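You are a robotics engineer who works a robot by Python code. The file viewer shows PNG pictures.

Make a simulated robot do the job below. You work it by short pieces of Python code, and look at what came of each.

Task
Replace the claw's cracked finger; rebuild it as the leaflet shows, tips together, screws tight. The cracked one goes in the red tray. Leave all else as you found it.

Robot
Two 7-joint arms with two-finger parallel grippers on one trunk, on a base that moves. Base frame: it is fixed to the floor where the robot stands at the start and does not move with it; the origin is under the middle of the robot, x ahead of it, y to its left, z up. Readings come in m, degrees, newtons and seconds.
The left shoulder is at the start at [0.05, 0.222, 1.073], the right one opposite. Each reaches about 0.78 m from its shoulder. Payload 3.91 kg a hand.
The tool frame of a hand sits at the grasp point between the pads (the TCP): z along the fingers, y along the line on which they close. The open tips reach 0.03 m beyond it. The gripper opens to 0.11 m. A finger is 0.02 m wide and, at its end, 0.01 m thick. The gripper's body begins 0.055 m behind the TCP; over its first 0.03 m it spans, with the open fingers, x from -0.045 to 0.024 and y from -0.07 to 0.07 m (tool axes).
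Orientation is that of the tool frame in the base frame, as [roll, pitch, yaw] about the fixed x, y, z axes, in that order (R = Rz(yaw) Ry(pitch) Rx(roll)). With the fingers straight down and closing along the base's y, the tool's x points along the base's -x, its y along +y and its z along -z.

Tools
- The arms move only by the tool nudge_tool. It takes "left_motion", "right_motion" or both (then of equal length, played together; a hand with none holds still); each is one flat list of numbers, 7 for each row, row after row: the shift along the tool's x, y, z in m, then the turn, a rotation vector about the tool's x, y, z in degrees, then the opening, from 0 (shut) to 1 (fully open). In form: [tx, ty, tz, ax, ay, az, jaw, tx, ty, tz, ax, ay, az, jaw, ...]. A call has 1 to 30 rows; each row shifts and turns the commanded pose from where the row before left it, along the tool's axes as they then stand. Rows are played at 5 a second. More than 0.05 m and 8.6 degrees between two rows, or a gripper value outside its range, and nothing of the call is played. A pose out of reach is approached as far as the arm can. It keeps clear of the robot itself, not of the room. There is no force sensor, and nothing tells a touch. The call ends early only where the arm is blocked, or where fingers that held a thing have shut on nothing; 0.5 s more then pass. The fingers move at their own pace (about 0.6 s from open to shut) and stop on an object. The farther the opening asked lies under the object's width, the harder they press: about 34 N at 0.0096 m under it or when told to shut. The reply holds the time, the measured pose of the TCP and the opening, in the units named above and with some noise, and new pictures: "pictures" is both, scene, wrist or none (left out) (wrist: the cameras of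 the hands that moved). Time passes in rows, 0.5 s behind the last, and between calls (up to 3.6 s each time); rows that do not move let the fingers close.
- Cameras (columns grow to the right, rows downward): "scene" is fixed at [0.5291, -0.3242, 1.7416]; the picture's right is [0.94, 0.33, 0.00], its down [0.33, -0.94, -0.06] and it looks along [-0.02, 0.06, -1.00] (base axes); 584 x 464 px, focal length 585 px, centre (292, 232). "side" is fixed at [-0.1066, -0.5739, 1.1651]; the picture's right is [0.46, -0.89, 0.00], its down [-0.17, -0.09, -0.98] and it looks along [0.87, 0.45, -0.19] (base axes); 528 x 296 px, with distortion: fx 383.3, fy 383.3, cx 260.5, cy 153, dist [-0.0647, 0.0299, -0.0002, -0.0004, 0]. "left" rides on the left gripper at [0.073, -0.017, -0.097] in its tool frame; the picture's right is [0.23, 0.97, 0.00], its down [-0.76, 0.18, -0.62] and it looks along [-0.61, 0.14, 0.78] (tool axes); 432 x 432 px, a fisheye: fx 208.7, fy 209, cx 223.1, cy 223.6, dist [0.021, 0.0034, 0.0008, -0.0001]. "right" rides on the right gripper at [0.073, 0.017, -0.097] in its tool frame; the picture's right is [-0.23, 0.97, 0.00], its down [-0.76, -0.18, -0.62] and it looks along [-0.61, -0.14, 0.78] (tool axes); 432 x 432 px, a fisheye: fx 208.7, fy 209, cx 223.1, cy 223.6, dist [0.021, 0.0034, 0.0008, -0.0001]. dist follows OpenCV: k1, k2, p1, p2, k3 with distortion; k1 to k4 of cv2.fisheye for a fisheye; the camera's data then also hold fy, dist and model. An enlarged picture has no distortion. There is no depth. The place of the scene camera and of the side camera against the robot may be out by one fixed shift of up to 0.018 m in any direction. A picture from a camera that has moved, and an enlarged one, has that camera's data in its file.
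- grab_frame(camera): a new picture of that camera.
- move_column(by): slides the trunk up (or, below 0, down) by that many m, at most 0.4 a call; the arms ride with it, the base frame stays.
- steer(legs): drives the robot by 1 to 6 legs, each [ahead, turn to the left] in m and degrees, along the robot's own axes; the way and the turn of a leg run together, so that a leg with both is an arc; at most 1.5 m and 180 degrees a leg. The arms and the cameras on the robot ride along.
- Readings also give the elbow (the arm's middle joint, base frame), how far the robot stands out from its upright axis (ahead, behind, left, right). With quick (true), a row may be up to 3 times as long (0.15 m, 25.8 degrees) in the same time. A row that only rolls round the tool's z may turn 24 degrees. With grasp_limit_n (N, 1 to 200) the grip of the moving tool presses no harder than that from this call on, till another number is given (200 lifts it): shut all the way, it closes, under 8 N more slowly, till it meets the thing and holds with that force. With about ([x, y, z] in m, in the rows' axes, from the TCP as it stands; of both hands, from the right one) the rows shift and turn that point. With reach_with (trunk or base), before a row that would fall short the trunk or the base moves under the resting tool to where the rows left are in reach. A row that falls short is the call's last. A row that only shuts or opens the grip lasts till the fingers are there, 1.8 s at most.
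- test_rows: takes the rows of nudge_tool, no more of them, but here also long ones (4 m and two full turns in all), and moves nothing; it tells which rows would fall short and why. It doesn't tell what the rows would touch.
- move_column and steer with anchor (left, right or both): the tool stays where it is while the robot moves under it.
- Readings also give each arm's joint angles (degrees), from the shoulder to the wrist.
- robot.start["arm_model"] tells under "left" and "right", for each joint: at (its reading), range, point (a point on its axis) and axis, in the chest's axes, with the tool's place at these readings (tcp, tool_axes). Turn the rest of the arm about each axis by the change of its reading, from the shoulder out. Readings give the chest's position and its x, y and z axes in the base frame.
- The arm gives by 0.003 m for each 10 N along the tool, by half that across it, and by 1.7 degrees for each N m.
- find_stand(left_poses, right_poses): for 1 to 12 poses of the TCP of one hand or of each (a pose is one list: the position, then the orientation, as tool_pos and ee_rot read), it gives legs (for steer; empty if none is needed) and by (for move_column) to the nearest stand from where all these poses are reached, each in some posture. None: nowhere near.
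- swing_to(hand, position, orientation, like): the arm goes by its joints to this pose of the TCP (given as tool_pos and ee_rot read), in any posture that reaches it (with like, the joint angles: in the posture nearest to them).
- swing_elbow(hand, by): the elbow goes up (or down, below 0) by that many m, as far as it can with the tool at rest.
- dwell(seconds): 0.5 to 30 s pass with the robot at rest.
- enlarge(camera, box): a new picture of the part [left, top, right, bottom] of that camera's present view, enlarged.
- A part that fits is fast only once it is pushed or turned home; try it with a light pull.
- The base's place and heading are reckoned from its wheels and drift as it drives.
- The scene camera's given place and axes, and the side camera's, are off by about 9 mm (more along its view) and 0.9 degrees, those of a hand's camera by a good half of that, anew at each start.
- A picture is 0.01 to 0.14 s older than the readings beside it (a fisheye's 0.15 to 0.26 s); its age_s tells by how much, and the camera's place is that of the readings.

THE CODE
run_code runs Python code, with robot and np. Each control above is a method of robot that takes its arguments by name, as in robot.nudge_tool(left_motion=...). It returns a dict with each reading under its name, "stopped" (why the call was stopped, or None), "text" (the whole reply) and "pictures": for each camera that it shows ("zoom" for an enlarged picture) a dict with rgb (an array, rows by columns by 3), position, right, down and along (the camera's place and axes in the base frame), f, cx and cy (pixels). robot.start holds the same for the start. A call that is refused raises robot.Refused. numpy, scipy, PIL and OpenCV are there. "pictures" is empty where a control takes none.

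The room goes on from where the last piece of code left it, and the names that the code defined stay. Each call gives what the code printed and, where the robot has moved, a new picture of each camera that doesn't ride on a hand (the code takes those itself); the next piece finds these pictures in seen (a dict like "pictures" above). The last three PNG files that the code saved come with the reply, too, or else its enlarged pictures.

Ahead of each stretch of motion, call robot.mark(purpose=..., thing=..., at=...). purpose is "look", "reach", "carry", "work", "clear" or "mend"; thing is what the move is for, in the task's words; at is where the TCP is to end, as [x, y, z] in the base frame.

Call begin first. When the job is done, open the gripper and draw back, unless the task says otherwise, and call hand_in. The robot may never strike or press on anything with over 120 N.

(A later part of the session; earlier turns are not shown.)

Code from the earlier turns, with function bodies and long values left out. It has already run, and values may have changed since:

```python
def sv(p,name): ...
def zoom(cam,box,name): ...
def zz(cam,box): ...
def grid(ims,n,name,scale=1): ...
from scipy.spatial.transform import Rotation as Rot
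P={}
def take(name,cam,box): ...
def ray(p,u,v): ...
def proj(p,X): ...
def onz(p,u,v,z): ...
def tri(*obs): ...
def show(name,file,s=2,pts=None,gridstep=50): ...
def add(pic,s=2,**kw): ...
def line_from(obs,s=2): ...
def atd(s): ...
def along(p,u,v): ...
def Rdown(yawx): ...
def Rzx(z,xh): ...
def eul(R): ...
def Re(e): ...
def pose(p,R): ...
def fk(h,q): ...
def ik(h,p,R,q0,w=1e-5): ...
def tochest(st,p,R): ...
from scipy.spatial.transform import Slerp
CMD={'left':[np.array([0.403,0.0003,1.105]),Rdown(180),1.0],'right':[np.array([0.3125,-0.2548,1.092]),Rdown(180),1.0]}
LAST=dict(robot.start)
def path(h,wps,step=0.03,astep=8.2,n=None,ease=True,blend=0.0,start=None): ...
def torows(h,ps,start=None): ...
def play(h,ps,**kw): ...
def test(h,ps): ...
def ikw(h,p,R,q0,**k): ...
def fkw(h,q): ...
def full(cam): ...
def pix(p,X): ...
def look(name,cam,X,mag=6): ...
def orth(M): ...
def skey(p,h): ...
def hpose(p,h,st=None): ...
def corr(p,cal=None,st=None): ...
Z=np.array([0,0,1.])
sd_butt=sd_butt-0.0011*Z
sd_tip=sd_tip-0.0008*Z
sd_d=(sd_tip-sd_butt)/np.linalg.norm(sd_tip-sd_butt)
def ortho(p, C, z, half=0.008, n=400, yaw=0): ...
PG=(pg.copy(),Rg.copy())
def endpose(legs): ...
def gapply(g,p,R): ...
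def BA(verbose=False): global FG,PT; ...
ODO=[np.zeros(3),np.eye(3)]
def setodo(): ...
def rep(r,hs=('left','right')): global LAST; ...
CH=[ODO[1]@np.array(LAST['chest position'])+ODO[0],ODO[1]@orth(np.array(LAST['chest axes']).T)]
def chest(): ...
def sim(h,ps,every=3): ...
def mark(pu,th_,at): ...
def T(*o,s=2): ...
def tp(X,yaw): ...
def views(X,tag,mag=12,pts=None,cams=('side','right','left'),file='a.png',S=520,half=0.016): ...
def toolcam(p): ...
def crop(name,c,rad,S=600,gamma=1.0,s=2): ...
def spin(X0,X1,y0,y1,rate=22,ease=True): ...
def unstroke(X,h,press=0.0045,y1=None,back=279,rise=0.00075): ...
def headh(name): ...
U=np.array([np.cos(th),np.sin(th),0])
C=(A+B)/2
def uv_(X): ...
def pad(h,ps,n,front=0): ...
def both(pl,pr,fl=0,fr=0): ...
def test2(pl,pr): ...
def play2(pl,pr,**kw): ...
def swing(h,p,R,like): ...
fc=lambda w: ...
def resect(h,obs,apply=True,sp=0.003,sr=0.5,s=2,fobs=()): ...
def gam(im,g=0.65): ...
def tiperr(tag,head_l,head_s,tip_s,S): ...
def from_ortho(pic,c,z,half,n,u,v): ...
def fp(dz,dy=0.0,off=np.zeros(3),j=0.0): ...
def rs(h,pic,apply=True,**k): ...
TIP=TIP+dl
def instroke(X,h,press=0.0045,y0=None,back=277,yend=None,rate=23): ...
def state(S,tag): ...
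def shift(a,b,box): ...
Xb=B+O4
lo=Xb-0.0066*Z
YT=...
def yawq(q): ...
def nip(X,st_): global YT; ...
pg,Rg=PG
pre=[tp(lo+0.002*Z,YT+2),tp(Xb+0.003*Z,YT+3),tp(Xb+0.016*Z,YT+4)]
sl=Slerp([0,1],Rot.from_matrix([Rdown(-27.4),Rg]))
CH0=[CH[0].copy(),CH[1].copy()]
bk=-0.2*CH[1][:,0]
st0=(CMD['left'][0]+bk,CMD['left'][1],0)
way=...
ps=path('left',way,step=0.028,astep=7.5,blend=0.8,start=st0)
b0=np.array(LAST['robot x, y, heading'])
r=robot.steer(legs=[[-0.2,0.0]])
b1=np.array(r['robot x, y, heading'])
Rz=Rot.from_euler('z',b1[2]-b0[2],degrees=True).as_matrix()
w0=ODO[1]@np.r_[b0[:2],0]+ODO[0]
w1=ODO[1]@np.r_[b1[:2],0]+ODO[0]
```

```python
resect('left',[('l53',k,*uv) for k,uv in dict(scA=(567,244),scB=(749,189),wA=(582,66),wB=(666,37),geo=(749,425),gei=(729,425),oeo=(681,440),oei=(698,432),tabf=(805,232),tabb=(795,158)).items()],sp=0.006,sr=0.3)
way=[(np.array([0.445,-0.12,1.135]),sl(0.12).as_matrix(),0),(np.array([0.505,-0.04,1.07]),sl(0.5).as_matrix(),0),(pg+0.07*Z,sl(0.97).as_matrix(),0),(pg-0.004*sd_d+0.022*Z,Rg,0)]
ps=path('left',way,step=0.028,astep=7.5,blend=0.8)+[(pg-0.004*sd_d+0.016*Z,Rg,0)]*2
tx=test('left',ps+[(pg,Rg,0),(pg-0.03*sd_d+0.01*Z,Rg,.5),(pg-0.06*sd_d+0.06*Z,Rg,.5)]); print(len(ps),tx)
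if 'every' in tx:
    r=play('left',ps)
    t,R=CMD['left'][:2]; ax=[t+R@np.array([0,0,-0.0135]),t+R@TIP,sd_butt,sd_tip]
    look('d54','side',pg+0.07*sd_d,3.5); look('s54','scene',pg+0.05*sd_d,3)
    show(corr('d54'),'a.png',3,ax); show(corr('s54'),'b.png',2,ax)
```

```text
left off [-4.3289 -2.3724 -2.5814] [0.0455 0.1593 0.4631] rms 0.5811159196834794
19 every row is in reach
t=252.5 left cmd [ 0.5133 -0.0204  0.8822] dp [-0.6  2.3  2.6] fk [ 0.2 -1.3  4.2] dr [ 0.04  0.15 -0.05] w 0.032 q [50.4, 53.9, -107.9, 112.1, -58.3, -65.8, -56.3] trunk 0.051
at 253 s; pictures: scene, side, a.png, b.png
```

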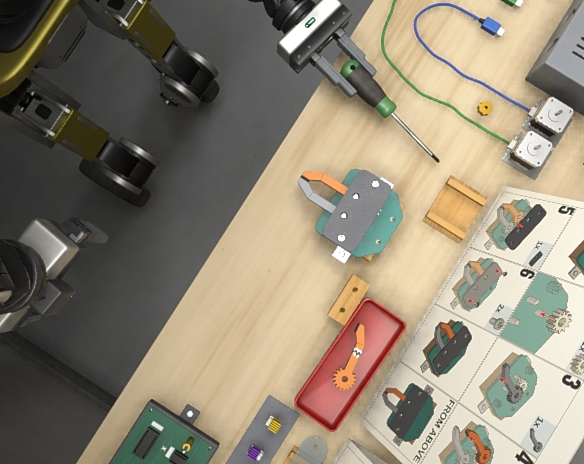

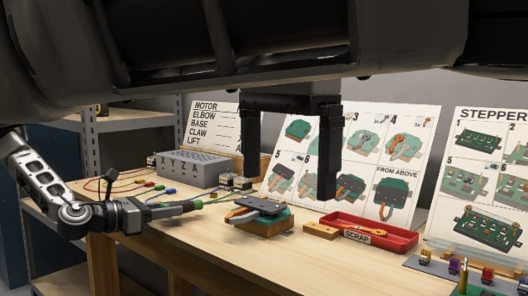

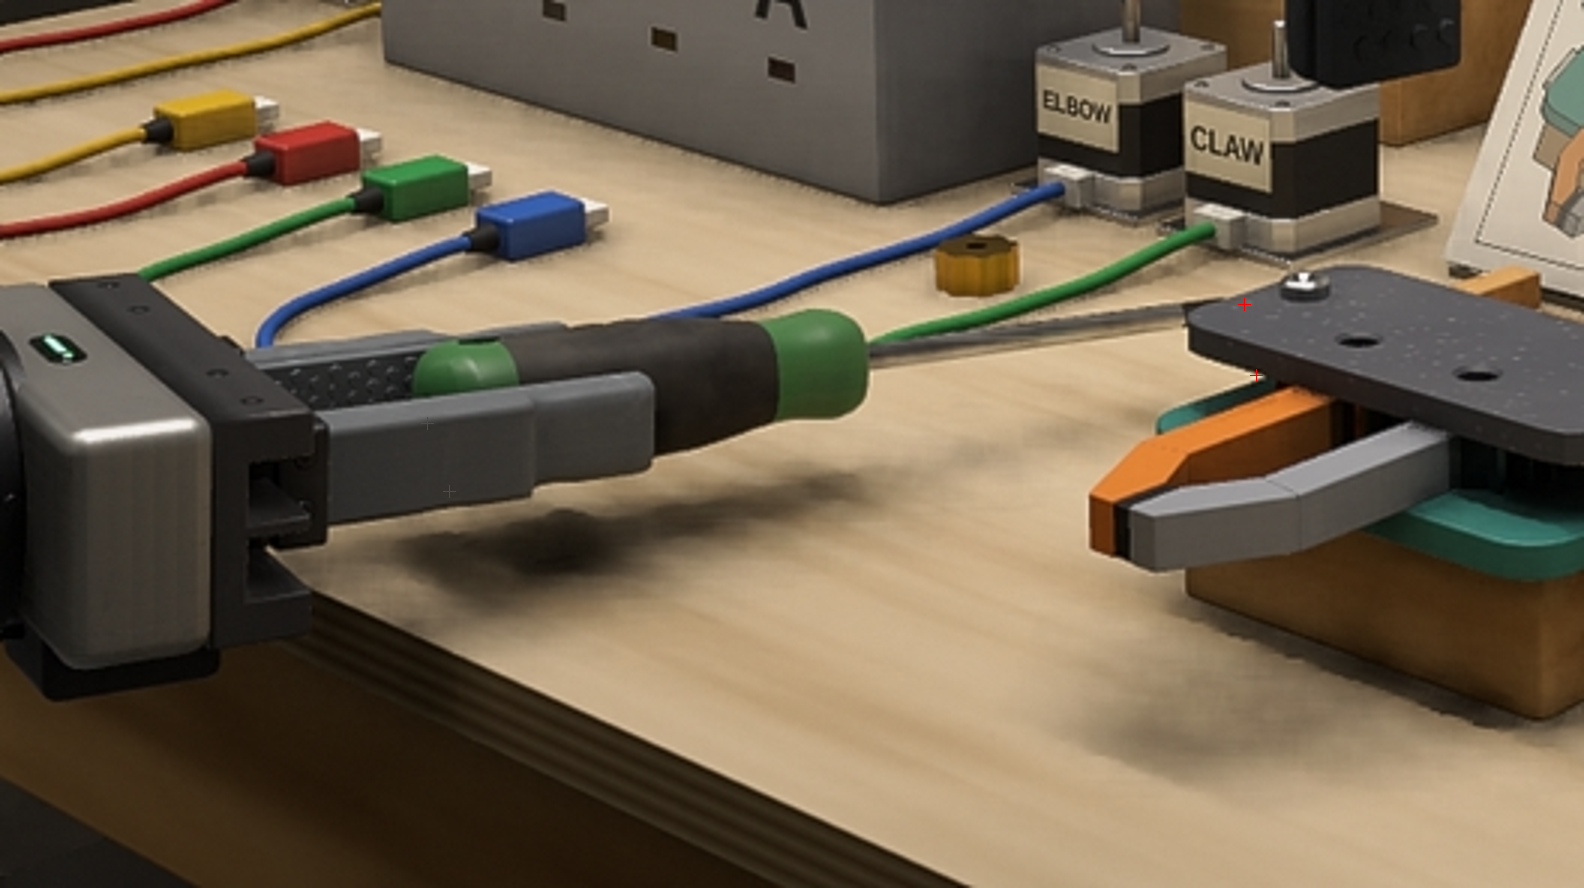

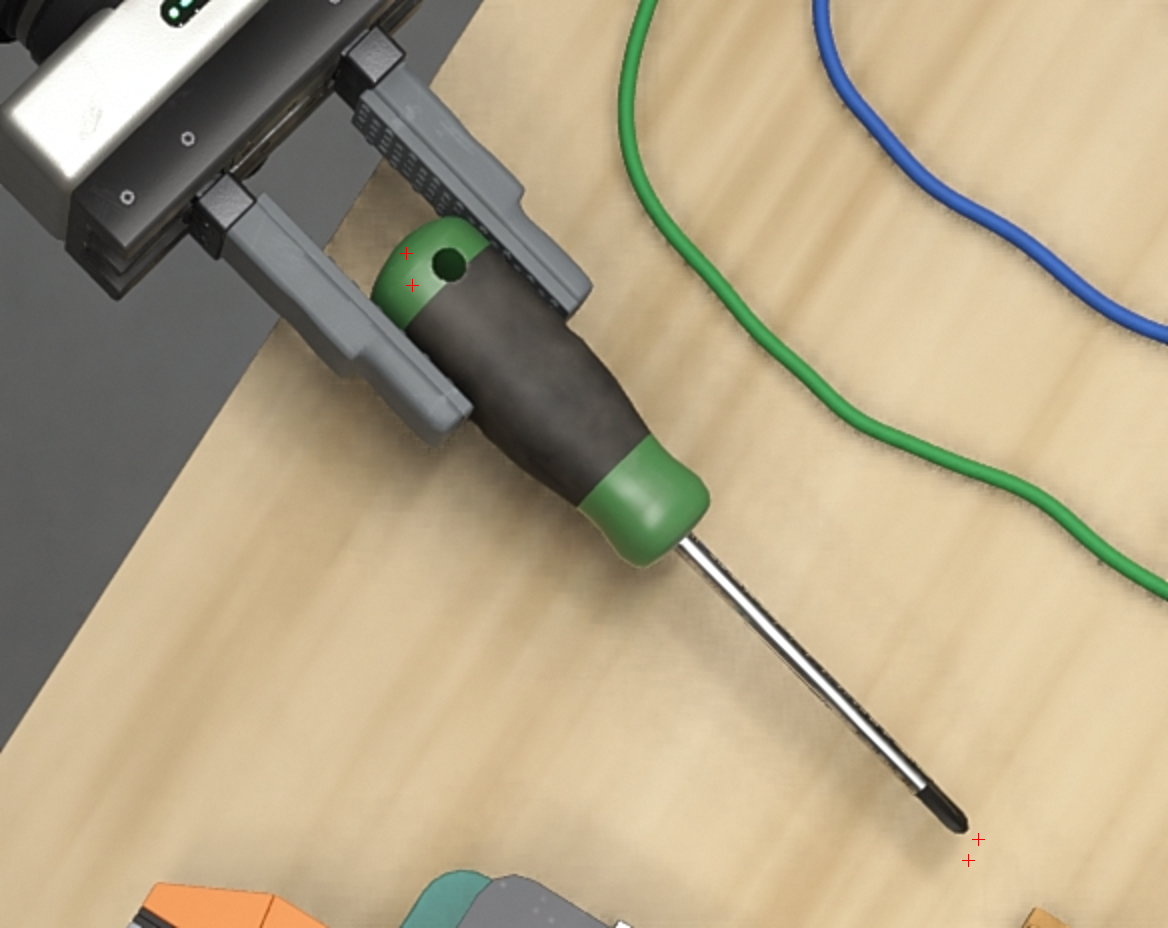

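```python
X,e=tri((corr('s54'),449/2,264/2),(corr('d54'),477/3,341/3)); dl=PT['sdh']-X; print(dl*1000,e)
p1=CMD['left'][0]+dl-0.002*sd_d-0.0003*Z
r=play('left',path('left',[(p1+0.003*Z,Rg,0)],n=2)+[(p1,Rg,0),(p1,Rg,0),(p1,Rg,0.47)])
pend=p1-0.075*sd_d+0.075*Z
mark('clear','screwdriver',pend)
ps=path('left',[(p1-0.035*sd_d+0.02*Z,Rg,0.55),(pend,Rg,1.0)],step=0.022,blend=0.6)
tx=test('left',ps); print(tx)
if 'every' in tx: r=play('left',ps)
take('s_sd2','scene',[335,60,475,172]); take('s_end','scene',[290,165,415,265]); take('s_tray','scene',[260,270,460,440])
grid([P['s_sd']['rgb'],P['s_sd2']['rgb'],P['s_end']['rgb'],P['s_tray']['rgb']],2,'a.png')
grid([robot.start['pictures']['scene']['rgb'],full('scene')['rgb']],2,'b.png',1.3)
```

```text
[  6.5756  -1.0084 -17.6971] [0.04, 0.04]
t=253.8 left cmd [ 0.5181 -0.0205  0.8643] dp [-0.5  0.4  1.6] fk [ 1.  -1.3  6. ] dr [-0.    0.17 -0.05] w 0.0521 q [50.7, 51.7, -109.8, 107.9, -59.4, -66.4, -53.2] trunk 0.051 
every row is in reach
t=255.7 left cmd [0.4516 0.014  0.9444] dp [-0.2  3.1  1.9] fk [0.1 0.2 5.2] dr [-0.08  0.09  0.35] w 0.1099 q [50.4, 68.0, -110.6, 132.9, -61.1, -69.5, -63.3] trunk 0.051
at 256 s; pictures: scene, side, a.png, b.png
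```

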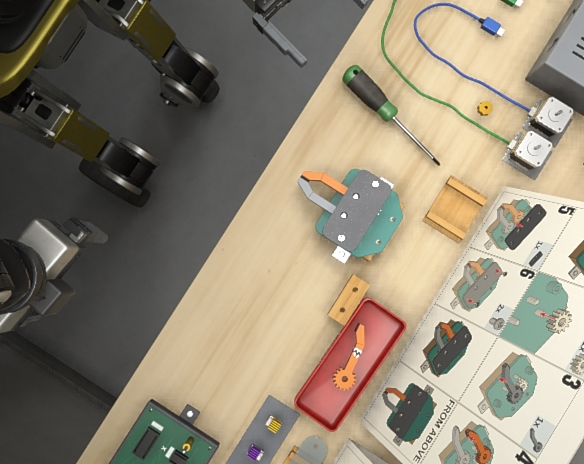

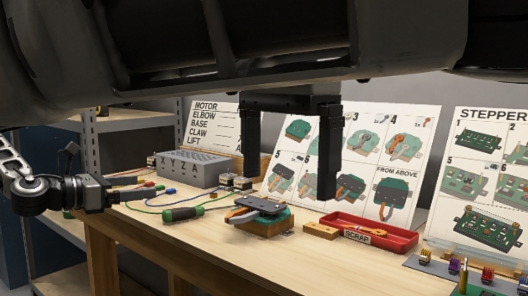

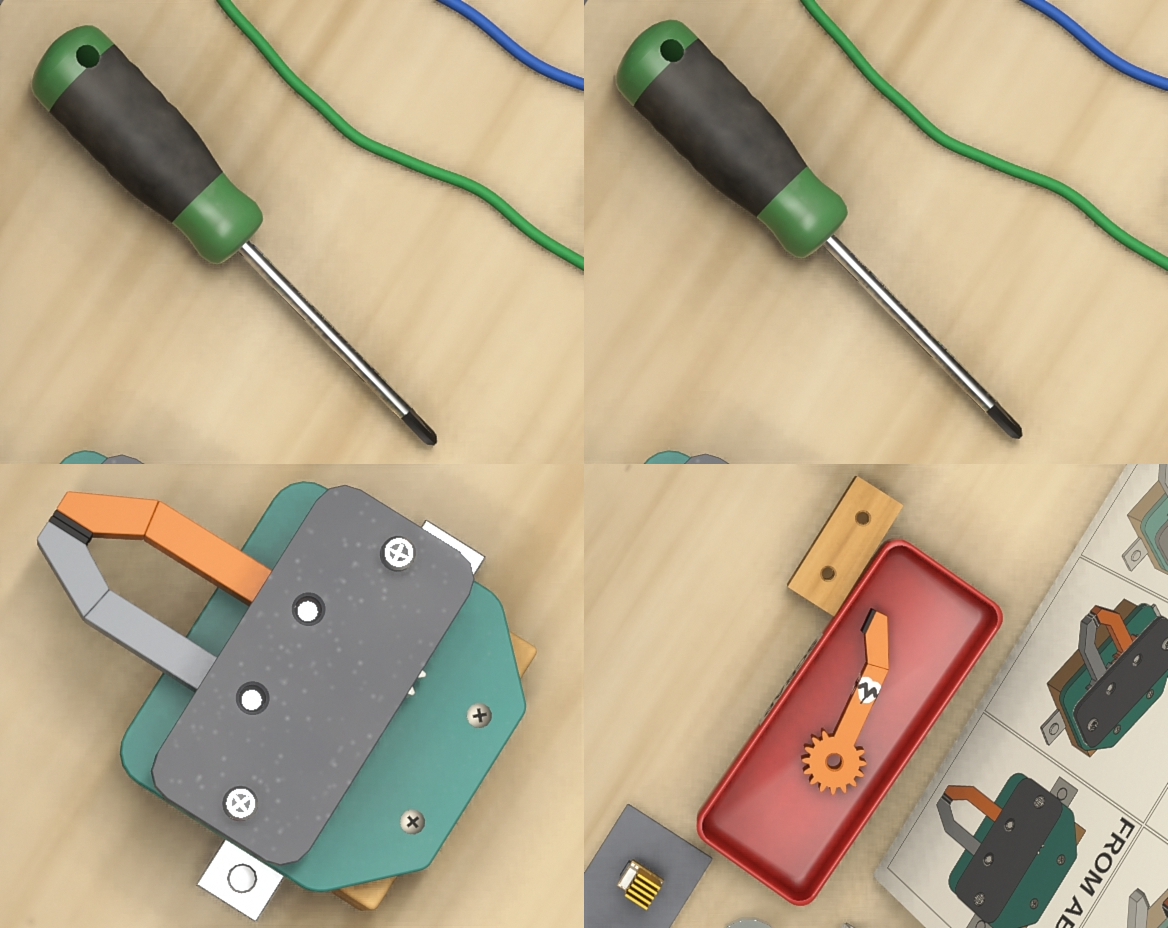

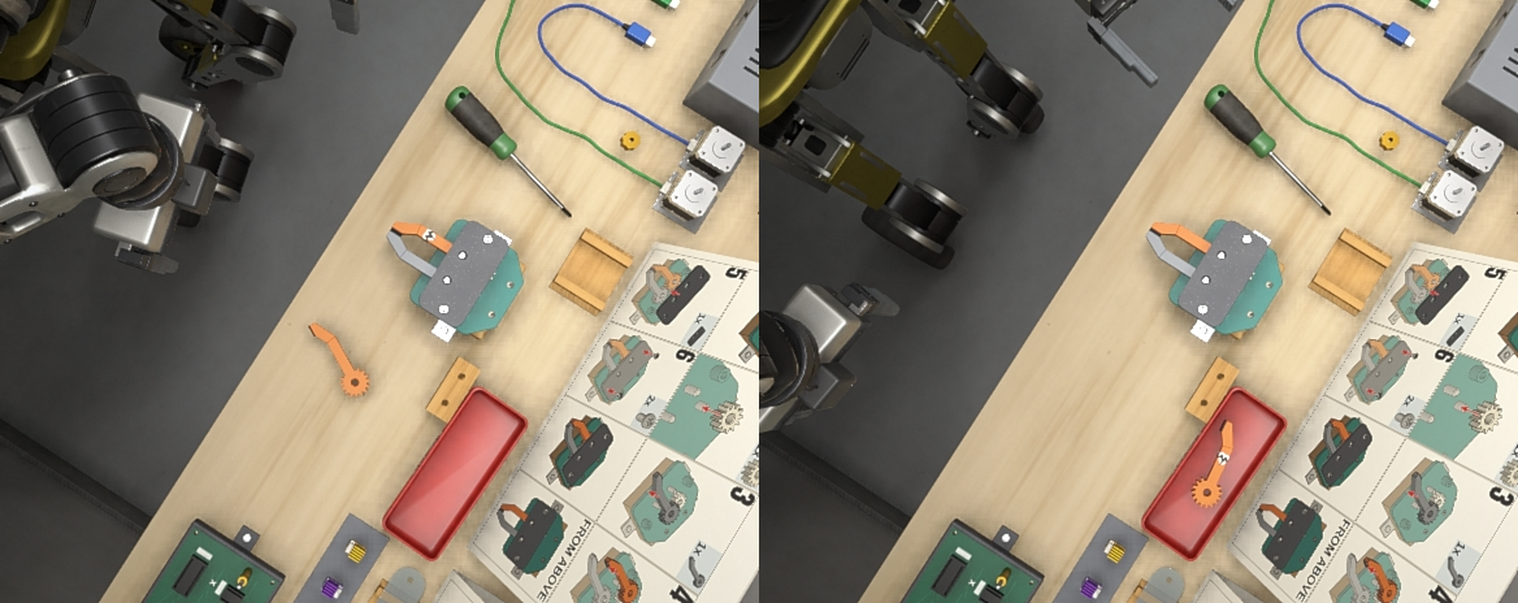

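Request:
hand_in()

```text
Handed in.
```

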